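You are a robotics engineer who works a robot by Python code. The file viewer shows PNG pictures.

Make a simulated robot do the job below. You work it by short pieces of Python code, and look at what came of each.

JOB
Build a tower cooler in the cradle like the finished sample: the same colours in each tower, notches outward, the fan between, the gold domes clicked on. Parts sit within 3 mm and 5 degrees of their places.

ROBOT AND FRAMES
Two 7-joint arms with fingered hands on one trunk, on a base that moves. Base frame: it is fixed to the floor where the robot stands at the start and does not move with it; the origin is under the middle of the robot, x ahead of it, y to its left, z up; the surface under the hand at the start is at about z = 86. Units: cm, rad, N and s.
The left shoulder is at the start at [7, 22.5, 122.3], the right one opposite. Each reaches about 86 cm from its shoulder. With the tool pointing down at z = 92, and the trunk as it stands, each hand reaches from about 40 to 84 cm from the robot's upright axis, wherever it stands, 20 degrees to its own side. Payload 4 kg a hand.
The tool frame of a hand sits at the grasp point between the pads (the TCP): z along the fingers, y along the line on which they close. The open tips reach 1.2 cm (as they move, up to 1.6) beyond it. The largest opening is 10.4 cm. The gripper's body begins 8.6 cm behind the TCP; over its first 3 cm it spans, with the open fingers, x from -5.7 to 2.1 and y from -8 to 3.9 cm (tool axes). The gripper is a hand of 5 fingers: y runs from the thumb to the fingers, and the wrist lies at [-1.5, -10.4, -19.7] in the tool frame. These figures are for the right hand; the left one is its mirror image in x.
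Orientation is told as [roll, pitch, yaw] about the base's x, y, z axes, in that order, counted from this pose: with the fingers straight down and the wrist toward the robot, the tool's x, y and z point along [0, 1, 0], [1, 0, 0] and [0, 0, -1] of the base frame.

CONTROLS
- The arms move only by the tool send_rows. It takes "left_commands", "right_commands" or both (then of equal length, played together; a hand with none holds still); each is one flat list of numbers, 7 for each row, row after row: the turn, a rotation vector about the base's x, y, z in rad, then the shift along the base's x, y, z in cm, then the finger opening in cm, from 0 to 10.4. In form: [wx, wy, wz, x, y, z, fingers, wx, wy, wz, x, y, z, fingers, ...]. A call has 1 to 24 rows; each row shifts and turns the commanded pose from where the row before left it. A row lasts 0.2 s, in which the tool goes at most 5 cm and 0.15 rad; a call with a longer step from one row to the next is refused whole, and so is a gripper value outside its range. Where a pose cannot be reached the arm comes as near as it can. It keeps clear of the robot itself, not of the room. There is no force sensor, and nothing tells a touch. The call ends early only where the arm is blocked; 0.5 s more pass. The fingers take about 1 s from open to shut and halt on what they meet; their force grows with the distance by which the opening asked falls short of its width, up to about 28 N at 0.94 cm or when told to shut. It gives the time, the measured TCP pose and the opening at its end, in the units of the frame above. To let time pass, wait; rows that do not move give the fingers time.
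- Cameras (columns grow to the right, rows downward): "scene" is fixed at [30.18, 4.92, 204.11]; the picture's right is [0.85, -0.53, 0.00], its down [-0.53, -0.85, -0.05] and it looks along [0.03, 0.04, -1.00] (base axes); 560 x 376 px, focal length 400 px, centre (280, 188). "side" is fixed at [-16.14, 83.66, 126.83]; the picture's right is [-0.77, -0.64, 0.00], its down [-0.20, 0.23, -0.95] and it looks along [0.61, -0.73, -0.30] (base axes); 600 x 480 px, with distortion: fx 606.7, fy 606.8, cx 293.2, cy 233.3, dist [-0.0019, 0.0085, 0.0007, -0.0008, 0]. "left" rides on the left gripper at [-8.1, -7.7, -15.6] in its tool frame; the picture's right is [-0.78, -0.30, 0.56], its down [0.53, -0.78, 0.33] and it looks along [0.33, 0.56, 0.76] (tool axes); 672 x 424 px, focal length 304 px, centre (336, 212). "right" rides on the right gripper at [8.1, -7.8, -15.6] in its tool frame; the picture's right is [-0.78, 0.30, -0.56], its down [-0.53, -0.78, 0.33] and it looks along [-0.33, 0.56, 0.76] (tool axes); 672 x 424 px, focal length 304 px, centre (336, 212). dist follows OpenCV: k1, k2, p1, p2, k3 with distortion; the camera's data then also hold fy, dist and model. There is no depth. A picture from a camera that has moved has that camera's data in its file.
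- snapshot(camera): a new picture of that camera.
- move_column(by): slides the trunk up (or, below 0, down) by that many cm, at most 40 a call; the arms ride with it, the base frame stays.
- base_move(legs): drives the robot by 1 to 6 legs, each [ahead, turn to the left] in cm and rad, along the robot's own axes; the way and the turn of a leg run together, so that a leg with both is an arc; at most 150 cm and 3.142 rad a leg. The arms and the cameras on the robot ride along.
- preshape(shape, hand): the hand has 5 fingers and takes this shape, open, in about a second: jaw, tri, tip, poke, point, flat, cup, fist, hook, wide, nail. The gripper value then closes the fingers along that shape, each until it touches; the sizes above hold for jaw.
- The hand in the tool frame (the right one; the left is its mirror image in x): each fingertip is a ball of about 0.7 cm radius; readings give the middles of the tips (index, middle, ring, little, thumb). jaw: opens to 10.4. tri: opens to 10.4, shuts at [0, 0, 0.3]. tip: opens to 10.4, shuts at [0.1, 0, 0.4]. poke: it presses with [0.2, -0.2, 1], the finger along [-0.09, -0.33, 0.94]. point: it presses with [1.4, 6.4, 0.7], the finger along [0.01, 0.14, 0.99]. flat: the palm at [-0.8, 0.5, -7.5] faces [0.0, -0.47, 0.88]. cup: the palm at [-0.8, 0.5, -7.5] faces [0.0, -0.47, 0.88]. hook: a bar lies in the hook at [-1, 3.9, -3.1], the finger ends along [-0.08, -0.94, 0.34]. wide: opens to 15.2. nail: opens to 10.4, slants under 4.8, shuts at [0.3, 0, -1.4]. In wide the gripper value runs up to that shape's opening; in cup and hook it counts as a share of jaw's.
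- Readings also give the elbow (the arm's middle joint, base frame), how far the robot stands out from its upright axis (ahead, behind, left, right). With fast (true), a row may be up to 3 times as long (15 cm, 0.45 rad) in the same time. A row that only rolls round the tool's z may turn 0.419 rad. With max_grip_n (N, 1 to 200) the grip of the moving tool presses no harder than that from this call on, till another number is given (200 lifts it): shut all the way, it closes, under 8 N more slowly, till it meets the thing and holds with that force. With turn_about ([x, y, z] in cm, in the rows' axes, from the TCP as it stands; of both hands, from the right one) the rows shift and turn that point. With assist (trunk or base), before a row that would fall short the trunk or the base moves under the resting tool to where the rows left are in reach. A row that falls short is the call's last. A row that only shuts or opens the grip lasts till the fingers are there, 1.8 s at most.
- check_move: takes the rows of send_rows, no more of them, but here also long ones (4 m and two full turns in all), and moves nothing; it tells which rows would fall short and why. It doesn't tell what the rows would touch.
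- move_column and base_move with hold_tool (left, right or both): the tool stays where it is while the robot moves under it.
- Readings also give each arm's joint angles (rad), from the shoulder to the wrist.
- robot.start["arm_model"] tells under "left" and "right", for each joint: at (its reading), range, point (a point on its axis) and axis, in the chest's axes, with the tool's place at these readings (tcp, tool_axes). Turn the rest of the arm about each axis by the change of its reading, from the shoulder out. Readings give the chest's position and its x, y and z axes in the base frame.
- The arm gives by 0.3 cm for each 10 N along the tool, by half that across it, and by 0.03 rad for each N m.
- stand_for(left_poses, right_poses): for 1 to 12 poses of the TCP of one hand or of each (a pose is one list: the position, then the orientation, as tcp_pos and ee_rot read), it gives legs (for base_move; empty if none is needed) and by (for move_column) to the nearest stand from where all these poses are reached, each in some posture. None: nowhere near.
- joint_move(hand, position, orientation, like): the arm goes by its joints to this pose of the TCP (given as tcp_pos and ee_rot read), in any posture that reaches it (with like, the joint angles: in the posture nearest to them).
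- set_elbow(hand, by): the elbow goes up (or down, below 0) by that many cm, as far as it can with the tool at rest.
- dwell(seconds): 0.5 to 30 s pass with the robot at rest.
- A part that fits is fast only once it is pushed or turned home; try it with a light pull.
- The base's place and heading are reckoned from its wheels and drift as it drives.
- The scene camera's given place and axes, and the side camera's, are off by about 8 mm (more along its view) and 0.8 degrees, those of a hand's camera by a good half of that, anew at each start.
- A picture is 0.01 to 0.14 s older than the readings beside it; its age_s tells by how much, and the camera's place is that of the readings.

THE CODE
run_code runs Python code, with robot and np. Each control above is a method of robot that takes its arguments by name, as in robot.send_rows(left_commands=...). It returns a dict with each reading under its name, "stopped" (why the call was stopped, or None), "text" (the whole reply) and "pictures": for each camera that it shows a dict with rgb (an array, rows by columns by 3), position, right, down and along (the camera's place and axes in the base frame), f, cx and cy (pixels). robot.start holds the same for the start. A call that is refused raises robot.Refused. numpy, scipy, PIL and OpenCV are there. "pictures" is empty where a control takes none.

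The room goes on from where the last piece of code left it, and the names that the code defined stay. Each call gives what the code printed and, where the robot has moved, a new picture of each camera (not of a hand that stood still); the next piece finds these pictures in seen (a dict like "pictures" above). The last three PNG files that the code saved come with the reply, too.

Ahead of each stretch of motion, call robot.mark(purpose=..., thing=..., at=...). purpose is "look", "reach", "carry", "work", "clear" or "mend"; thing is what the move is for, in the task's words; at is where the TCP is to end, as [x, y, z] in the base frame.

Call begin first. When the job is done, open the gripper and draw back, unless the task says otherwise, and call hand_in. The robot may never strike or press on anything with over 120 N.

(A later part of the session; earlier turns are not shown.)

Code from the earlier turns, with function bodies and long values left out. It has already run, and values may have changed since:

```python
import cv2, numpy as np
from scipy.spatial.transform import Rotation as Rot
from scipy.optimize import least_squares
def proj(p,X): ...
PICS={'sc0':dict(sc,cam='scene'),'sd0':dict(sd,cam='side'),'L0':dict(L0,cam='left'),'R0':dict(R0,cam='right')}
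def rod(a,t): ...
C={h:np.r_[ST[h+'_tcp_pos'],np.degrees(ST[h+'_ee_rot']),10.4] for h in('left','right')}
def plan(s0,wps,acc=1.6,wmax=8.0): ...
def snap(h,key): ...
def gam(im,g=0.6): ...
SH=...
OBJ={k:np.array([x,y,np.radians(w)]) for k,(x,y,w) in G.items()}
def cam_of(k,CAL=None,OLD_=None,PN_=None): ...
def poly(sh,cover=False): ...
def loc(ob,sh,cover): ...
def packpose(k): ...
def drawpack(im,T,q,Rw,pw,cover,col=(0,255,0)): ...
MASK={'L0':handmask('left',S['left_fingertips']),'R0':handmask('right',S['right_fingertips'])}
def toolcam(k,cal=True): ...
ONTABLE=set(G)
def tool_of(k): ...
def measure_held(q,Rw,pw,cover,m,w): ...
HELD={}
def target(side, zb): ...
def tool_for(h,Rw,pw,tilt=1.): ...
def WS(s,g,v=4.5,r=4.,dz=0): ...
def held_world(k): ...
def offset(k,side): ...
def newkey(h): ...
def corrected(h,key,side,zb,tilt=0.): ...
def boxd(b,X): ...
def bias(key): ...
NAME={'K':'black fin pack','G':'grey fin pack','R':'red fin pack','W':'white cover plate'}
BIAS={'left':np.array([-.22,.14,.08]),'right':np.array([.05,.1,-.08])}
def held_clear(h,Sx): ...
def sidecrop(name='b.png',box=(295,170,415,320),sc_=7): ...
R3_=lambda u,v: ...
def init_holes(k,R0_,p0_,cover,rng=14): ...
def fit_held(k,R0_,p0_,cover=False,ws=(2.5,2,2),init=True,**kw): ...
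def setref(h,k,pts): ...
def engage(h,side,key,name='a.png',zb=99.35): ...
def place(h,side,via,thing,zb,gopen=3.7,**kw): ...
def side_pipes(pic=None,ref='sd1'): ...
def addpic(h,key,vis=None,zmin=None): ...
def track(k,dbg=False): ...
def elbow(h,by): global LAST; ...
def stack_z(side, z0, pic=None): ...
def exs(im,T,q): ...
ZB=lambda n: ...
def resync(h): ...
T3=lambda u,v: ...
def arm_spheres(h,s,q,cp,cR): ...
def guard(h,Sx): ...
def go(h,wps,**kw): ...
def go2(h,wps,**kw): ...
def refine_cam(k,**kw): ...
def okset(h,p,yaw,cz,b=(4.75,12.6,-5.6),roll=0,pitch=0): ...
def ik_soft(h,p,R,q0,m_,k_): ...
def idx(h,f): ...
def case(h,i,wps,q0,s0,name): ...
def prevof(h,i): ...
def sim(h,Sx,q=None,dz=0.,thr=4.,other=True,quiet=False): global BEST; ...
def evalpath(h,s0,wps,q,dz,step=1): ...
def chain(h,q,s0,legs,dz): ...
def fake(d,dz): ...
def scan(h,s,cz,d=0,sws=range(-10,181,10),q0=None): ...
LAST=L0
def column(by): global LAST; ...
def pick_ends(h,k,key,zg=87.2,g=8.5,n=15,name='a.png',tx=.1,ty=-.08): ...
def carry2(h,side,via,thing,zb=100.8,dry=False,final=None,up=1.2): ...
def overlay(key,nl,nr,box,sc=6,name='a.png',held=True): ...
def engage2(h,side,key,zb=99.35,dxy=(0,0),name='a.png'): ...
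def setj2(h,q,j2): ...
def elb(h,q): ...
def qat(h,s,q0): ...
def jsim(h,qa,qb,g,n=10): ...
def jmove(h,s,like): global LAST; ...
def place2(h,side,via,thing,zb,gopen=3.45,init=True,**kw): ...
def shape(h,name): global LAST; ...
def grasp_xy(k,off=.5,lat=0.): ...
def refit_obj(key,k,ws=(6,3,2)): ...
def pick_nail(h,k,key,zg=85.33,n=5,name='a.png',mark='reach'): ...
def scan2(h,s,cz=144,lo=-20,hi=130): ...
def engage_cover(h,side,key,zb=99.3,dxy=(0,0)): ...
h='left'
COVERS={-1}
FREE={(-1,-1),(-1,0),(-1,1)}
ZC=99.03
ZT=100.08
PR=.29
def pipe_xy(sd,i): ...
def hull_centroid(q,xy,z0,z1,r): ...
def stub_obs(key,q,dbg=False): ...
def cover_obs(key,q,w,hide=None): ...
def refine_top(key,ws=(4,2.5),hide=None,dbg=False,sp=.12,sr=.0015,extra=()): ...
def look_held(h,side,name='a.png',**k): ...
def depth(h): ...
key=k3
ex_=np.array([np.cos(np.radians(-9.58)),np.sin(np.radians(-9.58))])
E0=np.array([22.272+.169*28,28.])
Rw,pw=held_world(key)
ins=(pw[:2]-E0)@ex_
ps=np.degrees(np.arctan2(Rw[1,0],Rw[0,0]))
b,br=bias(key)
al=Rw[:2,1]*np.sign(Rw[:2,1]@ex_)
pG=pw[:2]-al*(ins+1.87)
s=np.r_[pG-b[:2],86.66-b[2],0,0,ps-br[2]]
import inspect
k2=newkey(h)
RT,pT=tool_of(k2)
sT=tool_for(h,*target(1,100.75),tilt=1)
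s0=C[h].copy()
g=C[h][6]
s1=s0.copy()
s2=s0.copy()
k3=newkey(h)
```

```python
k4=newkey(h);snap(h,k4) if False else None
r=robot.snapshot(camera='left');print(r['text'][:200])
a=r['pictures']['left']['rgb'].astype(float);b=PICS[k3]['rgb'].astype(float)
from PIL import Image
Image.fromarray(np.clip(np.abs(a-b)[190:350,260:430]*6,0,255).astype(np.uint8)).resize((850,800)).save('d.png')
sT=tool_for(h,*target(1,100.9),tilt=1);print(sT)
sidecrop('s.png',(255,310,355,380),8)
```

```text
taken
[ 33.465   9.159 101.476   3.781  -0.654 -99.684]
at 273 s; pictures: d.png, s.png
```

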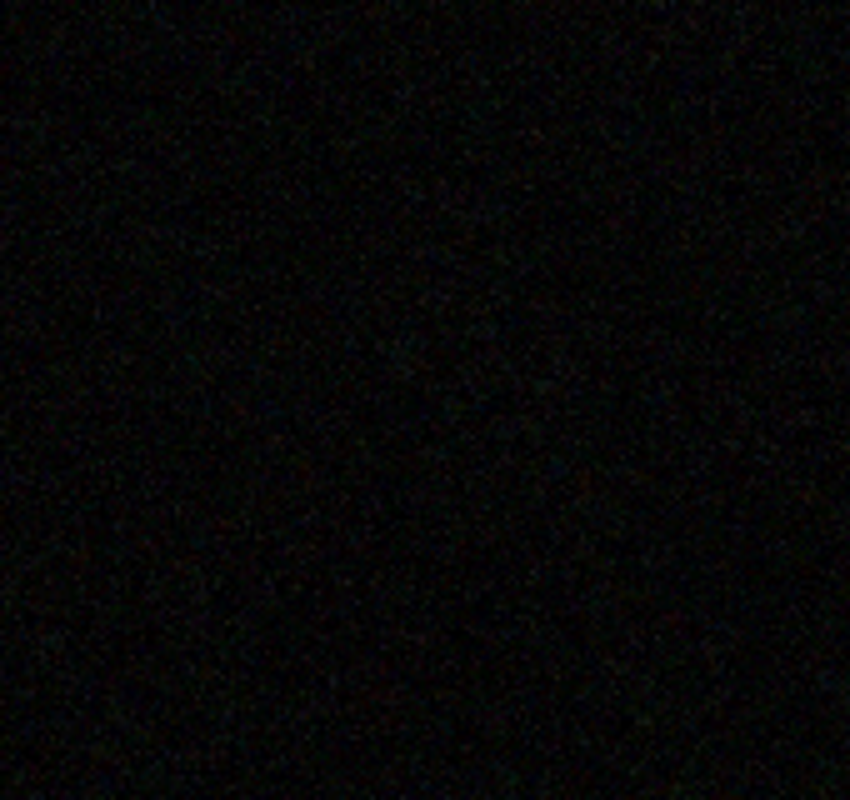

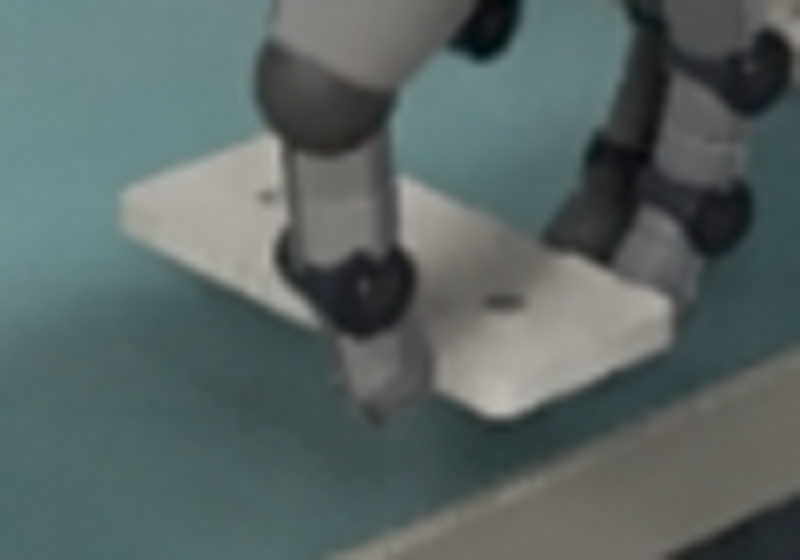

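```python
g=C[h][6]
sT=tool_for(h,*target(1,101.0),tilt=1);sT[:3]-=BIAS[h];print(BIAS[h],sT)
v1=sT.copy();v1[:3]=[30.5,21.5,100.5]
v2=sT.copy();v2[:3]+=[-.4,2.2,1.3]
wps=[WS(v1,g,v=3.0,r=4),WS(v2,g,v=2.4,r=1.5),WS(sT,g,v=.9)]
Sx=plan(C[h],wps,acc=.7);sim(h,Sx);held_clear(h,Sx);print(evalpath(h,C[h],wps,LAST[h+'_joint angles'],0)[1],len(Sx));print(Sx[:,:3].round(1))
```

```text
[0.1 0.1 0. ] [ 33.365   9.059 101.576   3.781  -0.654 -99.684]
  sim left 14 rows ikerr 0.001 sw 83 elbow [ 39.  49. 129.] q2 0.61 near limits {} {'table/hand': (2.2, 1), 'plates/hand': (1.3, 14), 'cooler/hand': (0.3, 14)}
  load clearance {'plates': (1.9, 14), 'cooler': (0.8, 14)}
{'wall': 47.76, 'torso': 8.77, 'j4': 0.25, 'j6': 1.31, 'j2': 0.61, 'obs': 14.48, 'err': 0.0, 'jo': 0.43} 15
[[ 26.9  27.2  89.1]
 [ 27.   27.   89.5]
 [ 27.3  26.5  90.5]
 [ 27.8  25.7  92. ]
 [ 28.5  24.7  94.2]
 [ 29.3  23.4  96.7]
 [ 30.1  22.   98.9]
 [ 30.8  20.  100.5]
 [ 31.4  17.8 101.4]
 [ 31.9  15.6 101.9]
 [ 32.5  13.4 102.4]
 [ 32.9  11.5 102.6]
 [ 33.2  10.2 102.3]
 [ 33.3   9.5 101.8]
 [ 33.4   9.1 101.6]]
at 273 s; pictures: none, as the robot has not moved
```

```python
go(h,wps,acc=.7)
key,(d,e)=look_held(h,1,name='a.png',ws=(6,4,2),sz=.3,st=4,init=False,box=(215,150,430,365),cover=True,sc_=5) if 'cover' in inspect.getsource(fit_held) else None
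sidecrop('s.png',(290,170,420,280),7)
```

```text
t 276.2 stop None left tcp [33.37, 9.15, 101.74] [  4.07  -1.15 -99.64] w 3.63 elbow [39.02, 49.38, 129.17] wall 97.1 chest 143.93 err [0.   0.09 0.16]
  top: stubs 0 edges 8 res [] 0.09 PN [ 0. -0. -0.] [ 0.01  0.01 -0.  ] tool-cmd [-0.05  0.17  0.29]
Traceback (most recent call last):
  File "code142", line 2, in <module>
    key,(d,e)=look_held(h,1,name='a.png',ws=(6,4,2),sz=.3,st=4,init=False,box=(215,150,430,365),cover=True,sc_=5) if 'cover' in inspect.getsource(fit_held) else None
              ~~~~~~~~~^^^^^^^^^^^^^^^^^^^^^^^^^^^^^^^^^^^^^^^^^^^^^^^^^^^^^^^^^^^^^^^^^^^^^^^^^^^^^^^^^^^^^^^^^^
  File "code123", line 3, in look_held
    key=newkey(h);addpic(h,key);OBJ['P']=P_NOW.copy();refine_top(key);fit_held(key,*HELD[h],name=name,**k);return key,offset(key,side)
                                                                      ~~~~~~~~^^^^^^^^^^^^^^^^^^^^^^^^^^^^
TypeError: fit_held() got multiple values for argument 'cover'
at 276 s; pictures: scene, left, side
```

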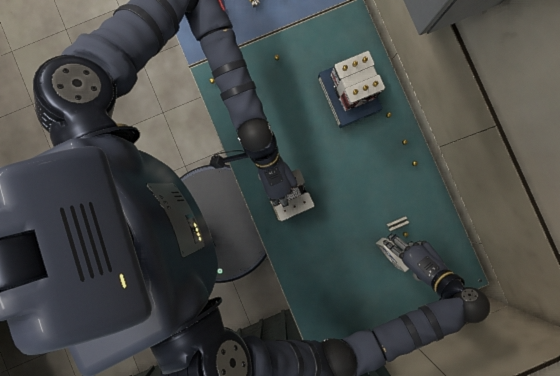

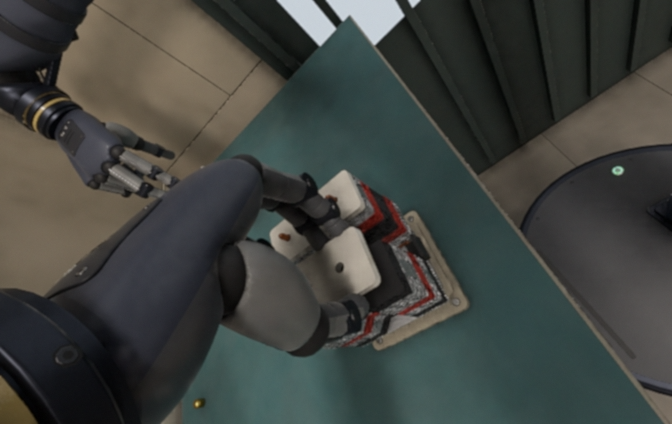

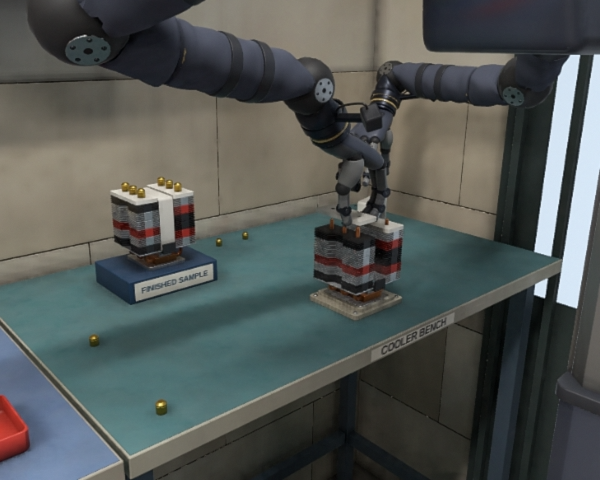

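```python
key,(d,e)=look_held(h,1,name='a.png',ws=(6,4,2),sz=.3,st=4,init=False,box=(240,160,430,365),sc_=6)
sidecrop('s.png',(295,185,415,265),8)
print(FREE,COVERS,SH)
```

```text
top: stubs 0 edges 8 res [] 0.09 PN [ 0. -0. -0.] [ 0.01  0.01 -0.  ] tool-cmd [-0.05  0.17  0.29]
  held: n 38 holes 1 res 0.54 pos [ 2.622 -0.144  0.622] rot change [ 1.73  1.03 -0.41] up [ 0.048  0.041 -0.998] u [0.011 0.999 0.042] hole dr [np.float64(-0.33)]
  need shift [ 0.121 -0.125] turn [-0.97  1.49 -0.28] bottom z 101.42
{(-1, 0), (-1, 1), (-1, -1)} {-1} {'pitch': 2.8037310381771254, 'hl': 4.811250209726715, 'a': 2.013897620537516, 'b': 2.0088906809911924, 'c': 1.0227671135296101, 'd': 0.6642492777085013, 'e': 1.6560832042920492, 'zt': 85.9062621457322, 'th': 1.336339574228145, 'cth': 0.5546575312955264, 'row': 3.406454952546371, 'ztip': 100.0, 'zpl': 90.0, 'chl': 4.818451370709604, 'cw': 2.0173308571102124, 'hr': 0.34, 'pr': 0.3}
at 276 s; pictures: a.png, s.png
```

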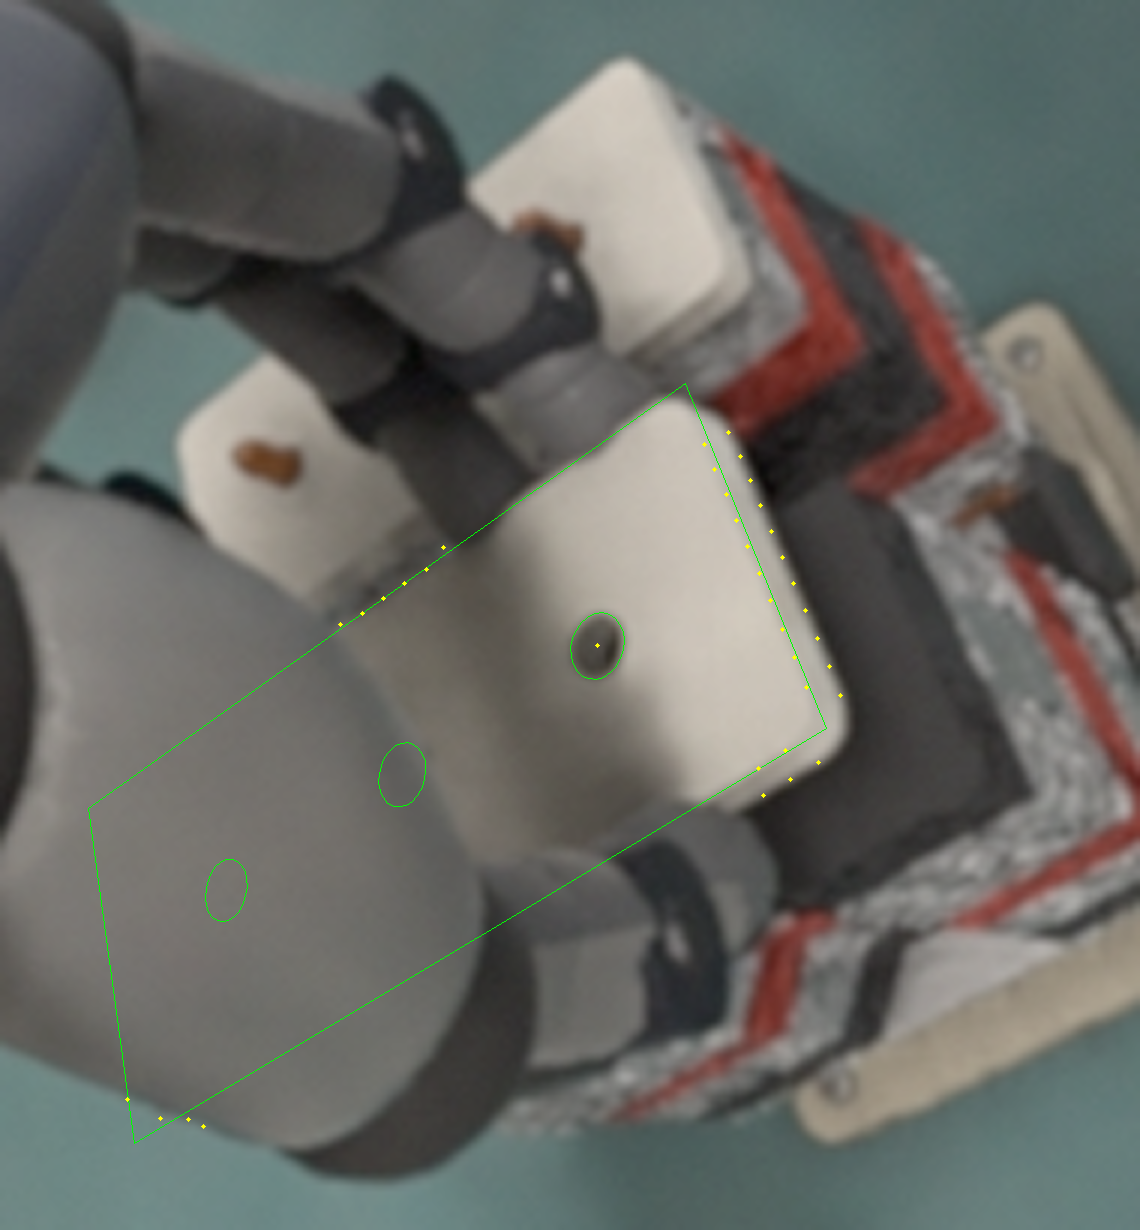

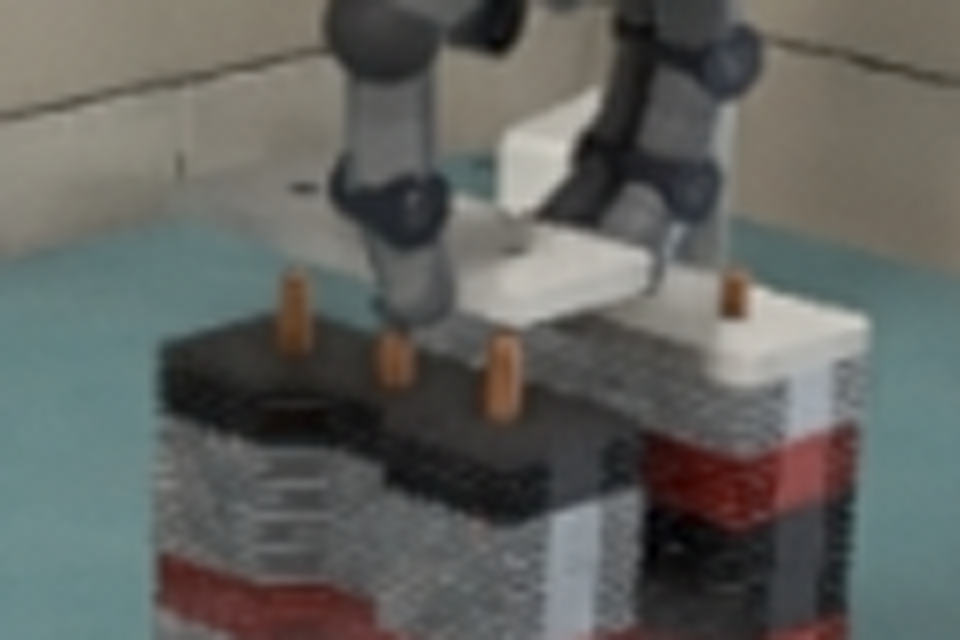

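```python
q=cam_of(key);M0=MASK[key].copy()
im=gam(q['rgb'],.7).copy()
x0,y0,x1,y1=255,160,480,365;sc=5
im=cv2.resize(im[y0:y1,x0:x1],None,fx=sc,fy=sc,interpolation=cv2.INTER_CUBIC);Tt=lambda uv:((np.array(uv)-[x0,y0])*sc).astype(np.int32)
for i in(-1,0,1):
    for sd in(-1,1):
        c,A,hl=hull_centroid(q,pipe_xy(sd,i),ZC if sd<0 else 98.5,ZT,PR);cv2.polylines(im,[Tt(hl)],True,(0,255,255),1)
Rt,pt=target(-1,ZC);P_=poly(SH,True);cv2.polylines(im,[Tt(proj(q,pt+np.c_[P_,np.zeros(4)]@Rt.T))],True,(0,255,0),1)
Rt,pt=target(1,98.5);P_=poly(SH,False);cv2.polylines(im,[Tt(proj(q,pt+np.c_[P_,np.zeros(len(P_))]@Rt.T))],True,(255,0,255),1)
Image.fromarray(im).save('a.png')
# side camera, averaged
ims=[robot.snapshot(camera='side')['pictures']['side']['rgb'].astype(float) for _ in range(6)];sa=np.mean(ims,0)
qs=cam_of('s'+key) if 's'+key in PICS else None
x0,y0,x1,y1=310,195,400,245;sc=12
im=cv2.resize(gam(sa.astype(np.uint8),.75)[y0:y1,x0:x1],None,fx=sc,fy=sc,interpolation=cv2.INTER_CUBIC)
try:
    Rw,pw=held_world(key)
    for i in(-1,0,1):
        for sd in(-1,1):
            c,A,hl=hull_centroid(qs,pipe_xy(sd,i),ZC if sd<0 else 98.5,ZT,PR);cv2.polylines(im,[Tt(hl)],True,(0,255,255),1)
    drawpack(im,Tt,qs,Rw,pw,True)
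except Exception as e: print(e)
Image.fromarray(im).save('s.png')
```

```text
at 276 s; pictures: a.png, s.png
```

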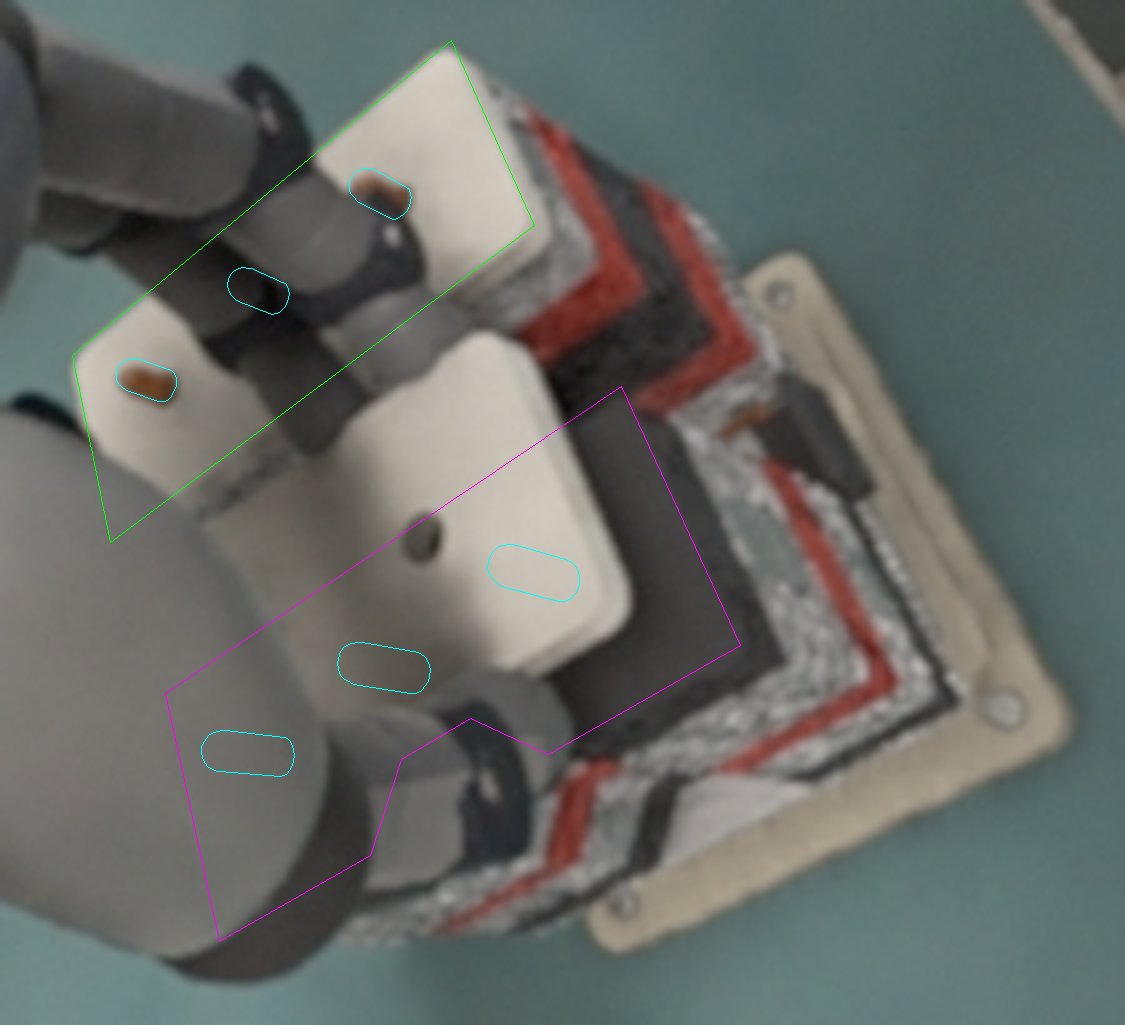

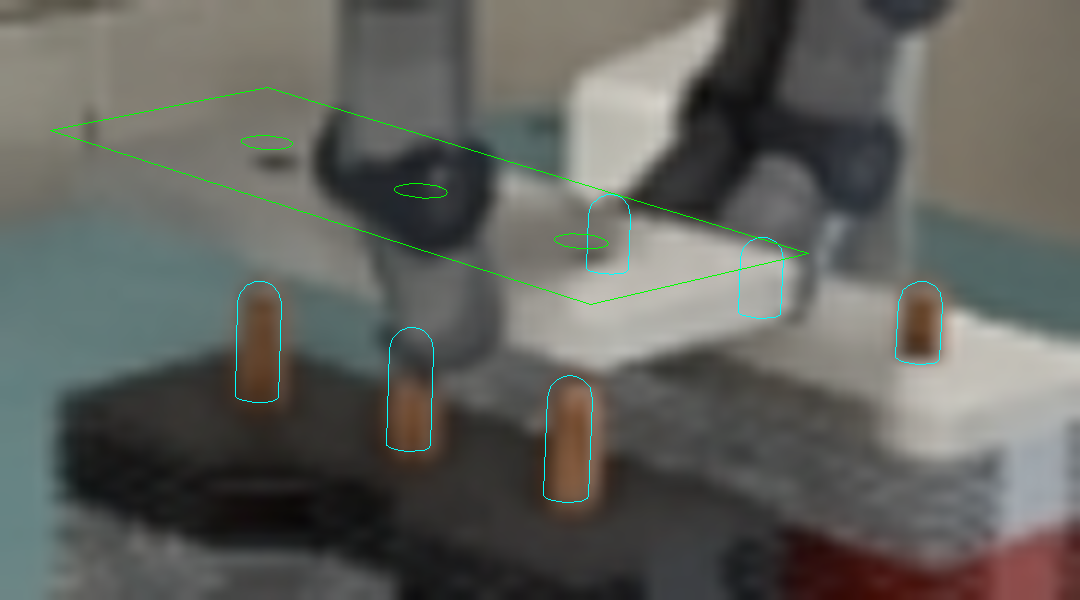

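```python
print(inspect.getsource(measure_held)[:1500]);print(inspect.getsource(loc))
def side_holes(sa,qs,Rw,pw,idx):
    g_=sa.mean(2);out=[]
    for i in idx:
        X=pw+Rw@[0,i*SH['pitch'],SH['cth']];u=proj(qs,X)[0];x,y=int(u[0]),int(u[1]+1)
        sub=g_[y-3:y+3,x-4:x+6];print(i,u.round(2),'\n',sub.round(0))
side_holes(sa,qs,*held_world(key),(-1,1))
```

```text
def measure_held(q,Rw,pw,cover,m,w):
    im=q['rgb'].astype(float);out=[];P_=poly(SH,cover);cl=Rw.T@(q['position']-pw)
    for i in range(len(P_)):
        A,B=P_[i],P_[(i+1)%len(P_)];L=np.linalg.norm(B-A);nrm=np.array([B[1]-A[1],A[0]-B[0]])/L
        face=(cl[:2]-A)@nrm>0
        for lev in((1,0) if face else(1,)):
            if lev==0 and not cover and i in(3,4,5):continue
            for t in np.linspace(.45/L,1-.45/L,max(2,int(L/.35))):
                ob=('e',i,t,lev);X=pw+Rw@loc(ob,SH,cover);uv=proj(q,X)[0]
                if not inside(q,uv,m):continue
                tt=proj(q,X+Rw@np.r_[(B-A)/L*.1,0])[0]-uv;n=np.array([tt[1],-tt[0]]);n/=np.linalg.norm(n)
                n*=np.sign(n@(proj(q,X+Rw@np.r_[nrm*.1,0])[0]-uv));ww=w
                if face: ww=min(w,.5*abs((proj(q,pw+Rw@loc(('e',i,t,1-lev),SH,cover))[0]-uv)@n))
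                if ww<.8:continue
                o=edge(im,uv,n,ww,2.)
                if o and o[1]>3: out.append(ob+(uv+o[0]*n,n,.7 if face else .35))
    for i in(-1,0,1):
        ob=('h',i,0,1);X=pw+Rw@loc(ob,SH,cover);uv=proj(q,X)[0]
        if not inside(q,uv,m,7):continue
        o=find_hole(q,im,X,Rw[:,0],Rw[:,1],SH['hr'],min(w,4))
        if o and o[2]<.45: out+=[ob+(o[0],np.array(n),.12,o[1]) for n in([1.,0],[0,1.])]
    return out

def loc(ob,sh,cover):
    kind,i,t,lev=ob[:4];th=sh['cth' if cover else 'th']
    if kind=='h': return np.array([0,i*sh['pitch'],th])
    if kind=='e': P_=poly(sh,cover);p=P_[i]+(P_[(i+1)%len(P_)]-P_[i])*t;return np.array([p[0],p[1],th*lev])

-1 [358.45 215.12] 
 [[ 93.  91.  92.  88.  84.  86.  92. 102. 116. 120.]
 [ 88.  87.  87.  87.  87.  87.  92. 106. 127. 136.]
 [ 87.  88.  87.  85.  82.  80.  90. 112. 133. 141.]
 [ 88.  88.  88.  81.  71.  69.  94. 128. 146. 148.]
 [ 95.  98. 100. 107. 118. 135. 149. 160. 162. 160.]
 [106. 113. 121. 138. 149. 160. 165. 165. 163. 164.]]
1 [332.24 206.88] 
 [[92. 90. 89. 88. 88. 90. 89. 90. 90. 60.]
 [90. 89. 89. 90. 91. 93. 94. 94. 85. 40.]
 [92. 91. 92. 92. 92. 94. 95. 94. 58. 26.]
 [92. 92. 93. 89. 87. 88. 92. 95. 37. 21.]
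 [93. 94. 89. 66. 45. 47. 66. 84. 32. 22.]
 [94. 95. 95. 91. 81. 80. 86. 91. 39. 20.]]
at 276 s; pictures: none, as the robot has not moved
```

```python
def cu_cent(sa,qs,sd,i,z0):
    c,A,hl=hull_centroid(qs,pipe_xy(sd,i),z0,ZT,PR);m=np.zeros(sa.shape[:2],np.uint8);cv2.fillConvexPoly(m,np.round(hl-.5).astype(np.int32),1);m1=cv2.dilate(m,np.ones((5,5),np.uint8))>0
    w=np.clip(sa[...,0]-sa[...,2]-8,0,None)*m1;yy,xx=np.mgrid[:sa.shape[0],:sa.shape[1]]
    return np.array([(w*(xx+.5)).sum(),(w*(yy+.5)).sum()])/w.sum()-c
offs=[cu_cent(sa,qs,1,i,98.5) for i in(-1,1)];print(offs)
so={1:np.array([333.0,208.57])-offs[1],-1:np.array([358.9,215.55])-offs[0]}
qh=toolcam(key);RT,pT=tool_of(key);R0_,p0_=HELD[h][:2]
ob=measure_held(qh,R0_,p0_,True,MASK[key],2);ob=[o for o in ob if o[0]=='h' or o[4][0]>290]
Lc=np.array([loc(o,SH,True) for o in ob]);uv,n,sg=[np.array([o[j] for o in ob]) for j in(4,5,6)]
T=lambda x:(Rot.from_rotvec(x[:3]).as_matrix()@R0_,p0_+x[3:])
def rs(x):
    R_,p_=T(x);return np.concatenate([(proj(qs,pT+RT@(p_+R_@[0,i*SH['pitch'],SH['cth']]))[0]-so[i])/([.2,.3] if i>0 else [.35,.4]) for i in(-1,1)])
def rr(x): R_,p_=T(x);return((proj(qh,p_+Lc@R_.T)-uv)*n).sum(1)/sg
x=least_squares(lambda x:np.r_[rr(x)*.5,rs(x),x/np.r_[np.radians([3,3,6]),.4,.4,.3]],np.zeros(6),loss='soft_l1').x
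print(np.degrees(x[:3]),x[3:],rs(x).round(1),np.median(np.abs(rr(x))));HELD[h]=(*T(x),True);offset(key,1);print(HELD[h])
```

```text
[array([0.331, 0.873]), array([0.549, 0.402])]
[-1.972 -2.737  0.281] [-0.085  0.001  0.048] [-0.   0.1  0.1 -0.3] 0.39068884350459676
  need shift [ 0.201 -0.137] turn [ 0.48 -1.52  0.2 ] bottom z 101.37
(array([[ 0.005,  0.995,  0.096],
       [ 1.   , -0.005,  0.007],
       [ 0.008,  0.096, -0.995]]), array([ 2.537, -0.143,  0.67 ]), True)
at 276 s; pictures: none, as the robot has not moved
```

```python
def side_avg(n=6): return np.mean([robot.snapshot(camera='side')['pictures']['side']['rgb'].astype(float) for _ in range(n)],0)
def side_over(key,name='s.png',box=(310,195,400,250),sc=12,held=True):
    sa=side_avg();qs=cam_of('s'+key);x0,y0,x1,y1=box;Tt=lambda uv:((np.array(uv)-[x0,y0])*sc).astype(np.int32)
    im=cv2.resize(gam(sa.astype(np.uint8),.75)[y0:y1,x0:x1],None,fx=sc,fy=sc,interpolation=cv2.INTER_CUBIC)
    if held: drawpack(im,lambda uv:Tt(np.array(uv)+[.4,.55]),qs,*held_world(key),True)
    Image.fromarray(im).save(name);return sa,qs
s=corrected(h,key,1,100.4,tilt=1);print(s)
go(h,[WS(s,C[h][6],v=.5)],acc=.5)
H0=HELD[h]
key,(d,e)=look_held(h,1,name='a.png',ws=(2,2),sz=.04,st=.6,init=False,box=(270,190,430,340),sc_=6)
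sa,qs=side_over(key)
```

```text
[ 33.553   8.909 100.539   5.203   0.076 -99.49    3.   ]
 t 277.0 stop None left tcp [33.58, 8.97, 100.82] [  5.56  -0.46 -99.58] w 3.68 elbow [38.98, 49.55, 128.39] wall 97.3 chest 143.94 err [0.03 0.06 0.28]
  top: stubs 0 edges 8 res [] 0.16 PN [ 0.   -0.01  0.01] [0.06 0.03 0.01] tool-cmd [0.01 0.29 0.28]
  held: n 38 holes 1 res 0.45 pos [ 2.585 -0.156  0.684] rot change [ 0.58 -0.21 -0.48] up [ 0.1    0.016 -0.995] u [0.013 1.    0.018] hole dr [np.float64(-0.33)]
  need shift [-0.113 -0.115] turn [-0.64 -0.18 -0.21] bottom z 100.39
at 277 s; pictures: scene, left, side, a.png, s.png
```

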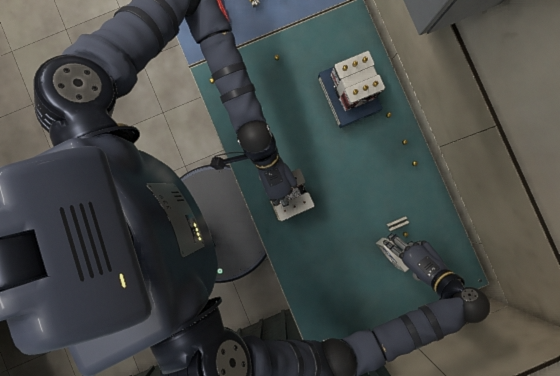

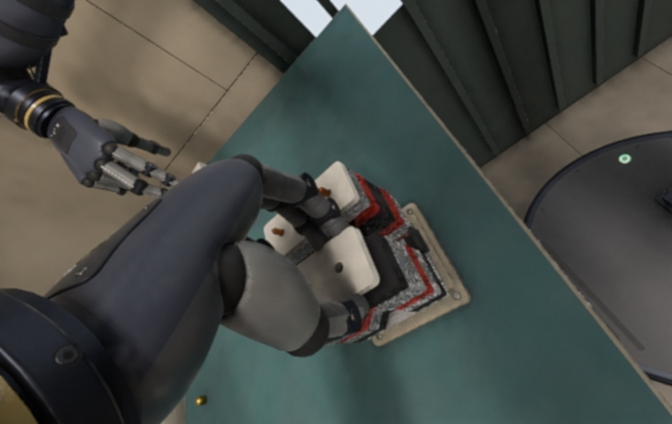

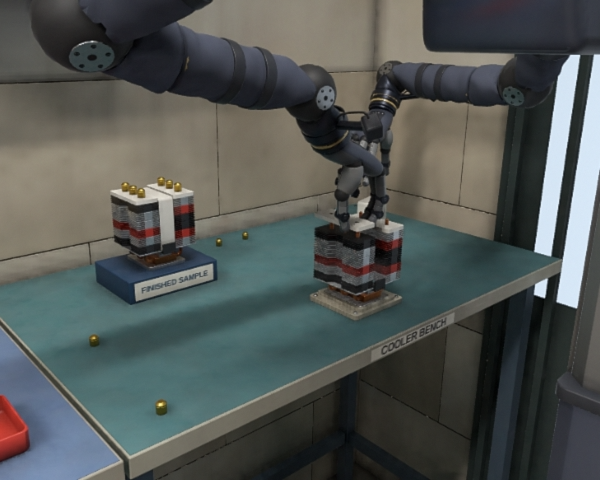

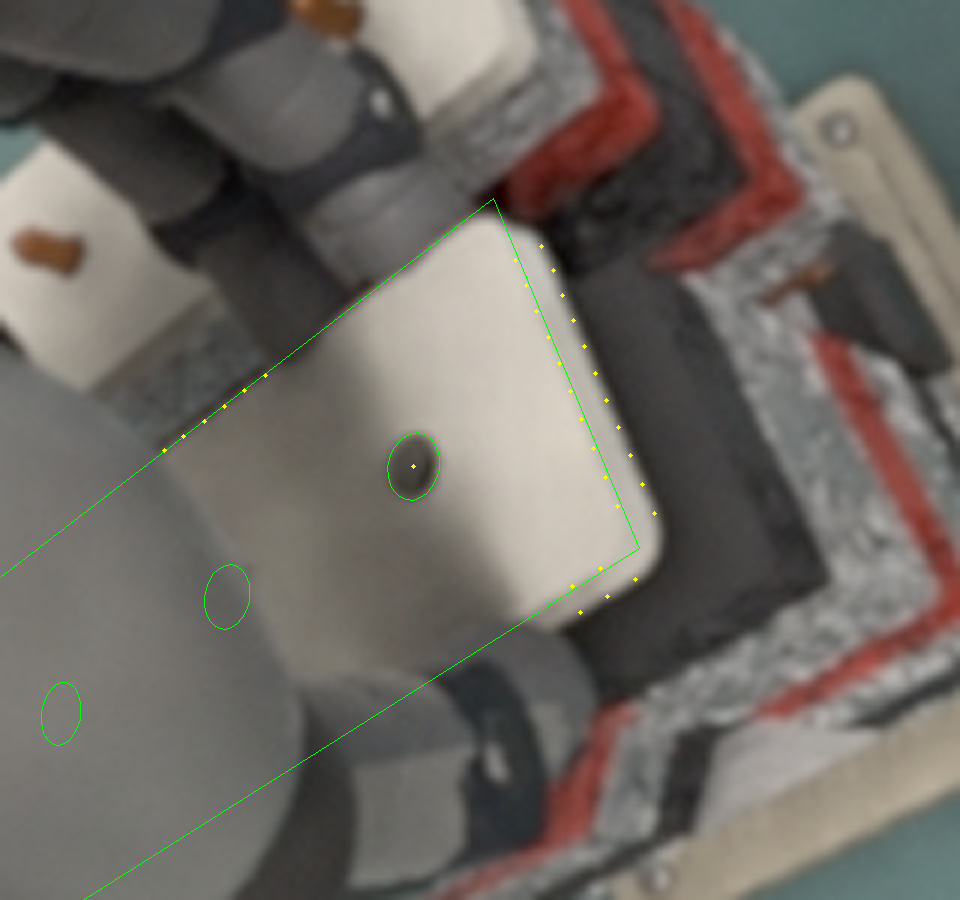

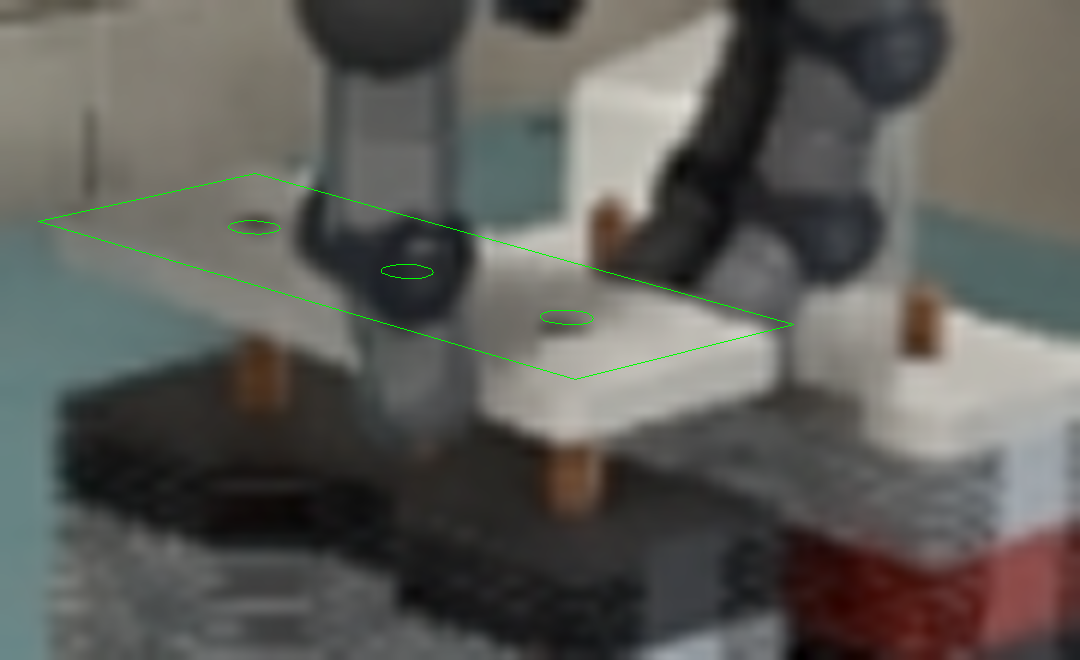

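```python
s=corrected(h,key,1,99.35,tilt=0);s[:2]+=[.02,.02];g=C[h][6]
go(h,[WS(s,g,v=.3,dz=.98,r=.05),WS(s,g,v=.35)],acc=.5)
key,(d,e)=look_held(h,1,name='a.png',ws=(4,3,2),sz=.2,st=3,init=False,box=(270,190,430,340),sc_=6)
sa,qs=side_over(key)
```

```text
t 278.2 stop None left tcp [33.46, 8.95, 99.75] [  5.56  -0.46 -99.58] w 2.56 elbow [38.89, 48.97, 128.39] wall 96.7 chest 143.93 err [-0.    0.13  0.25]
  top: stubs 0 edges 4 res [] 0.05 PN [-0.01 -0.   -0.  ] [-0.   -0.03  0.03] tool-cmd [-0.05  0.13  0.23]
  held: n 11 holes 0 res 0.67 pos [ 2.554 -0.364  0.765] rot change [-0.58 -0.45  2.89] up [ 0.107  0.011 -0.994] u [-0.038  0.999  0.007] hole dr []
  need shift [ 0.025 -0.078] turn [-0.49 -0.65  2.68] bottom z 99.21
at 279 s; pictures: scene, left, side, a.png, s.png
```

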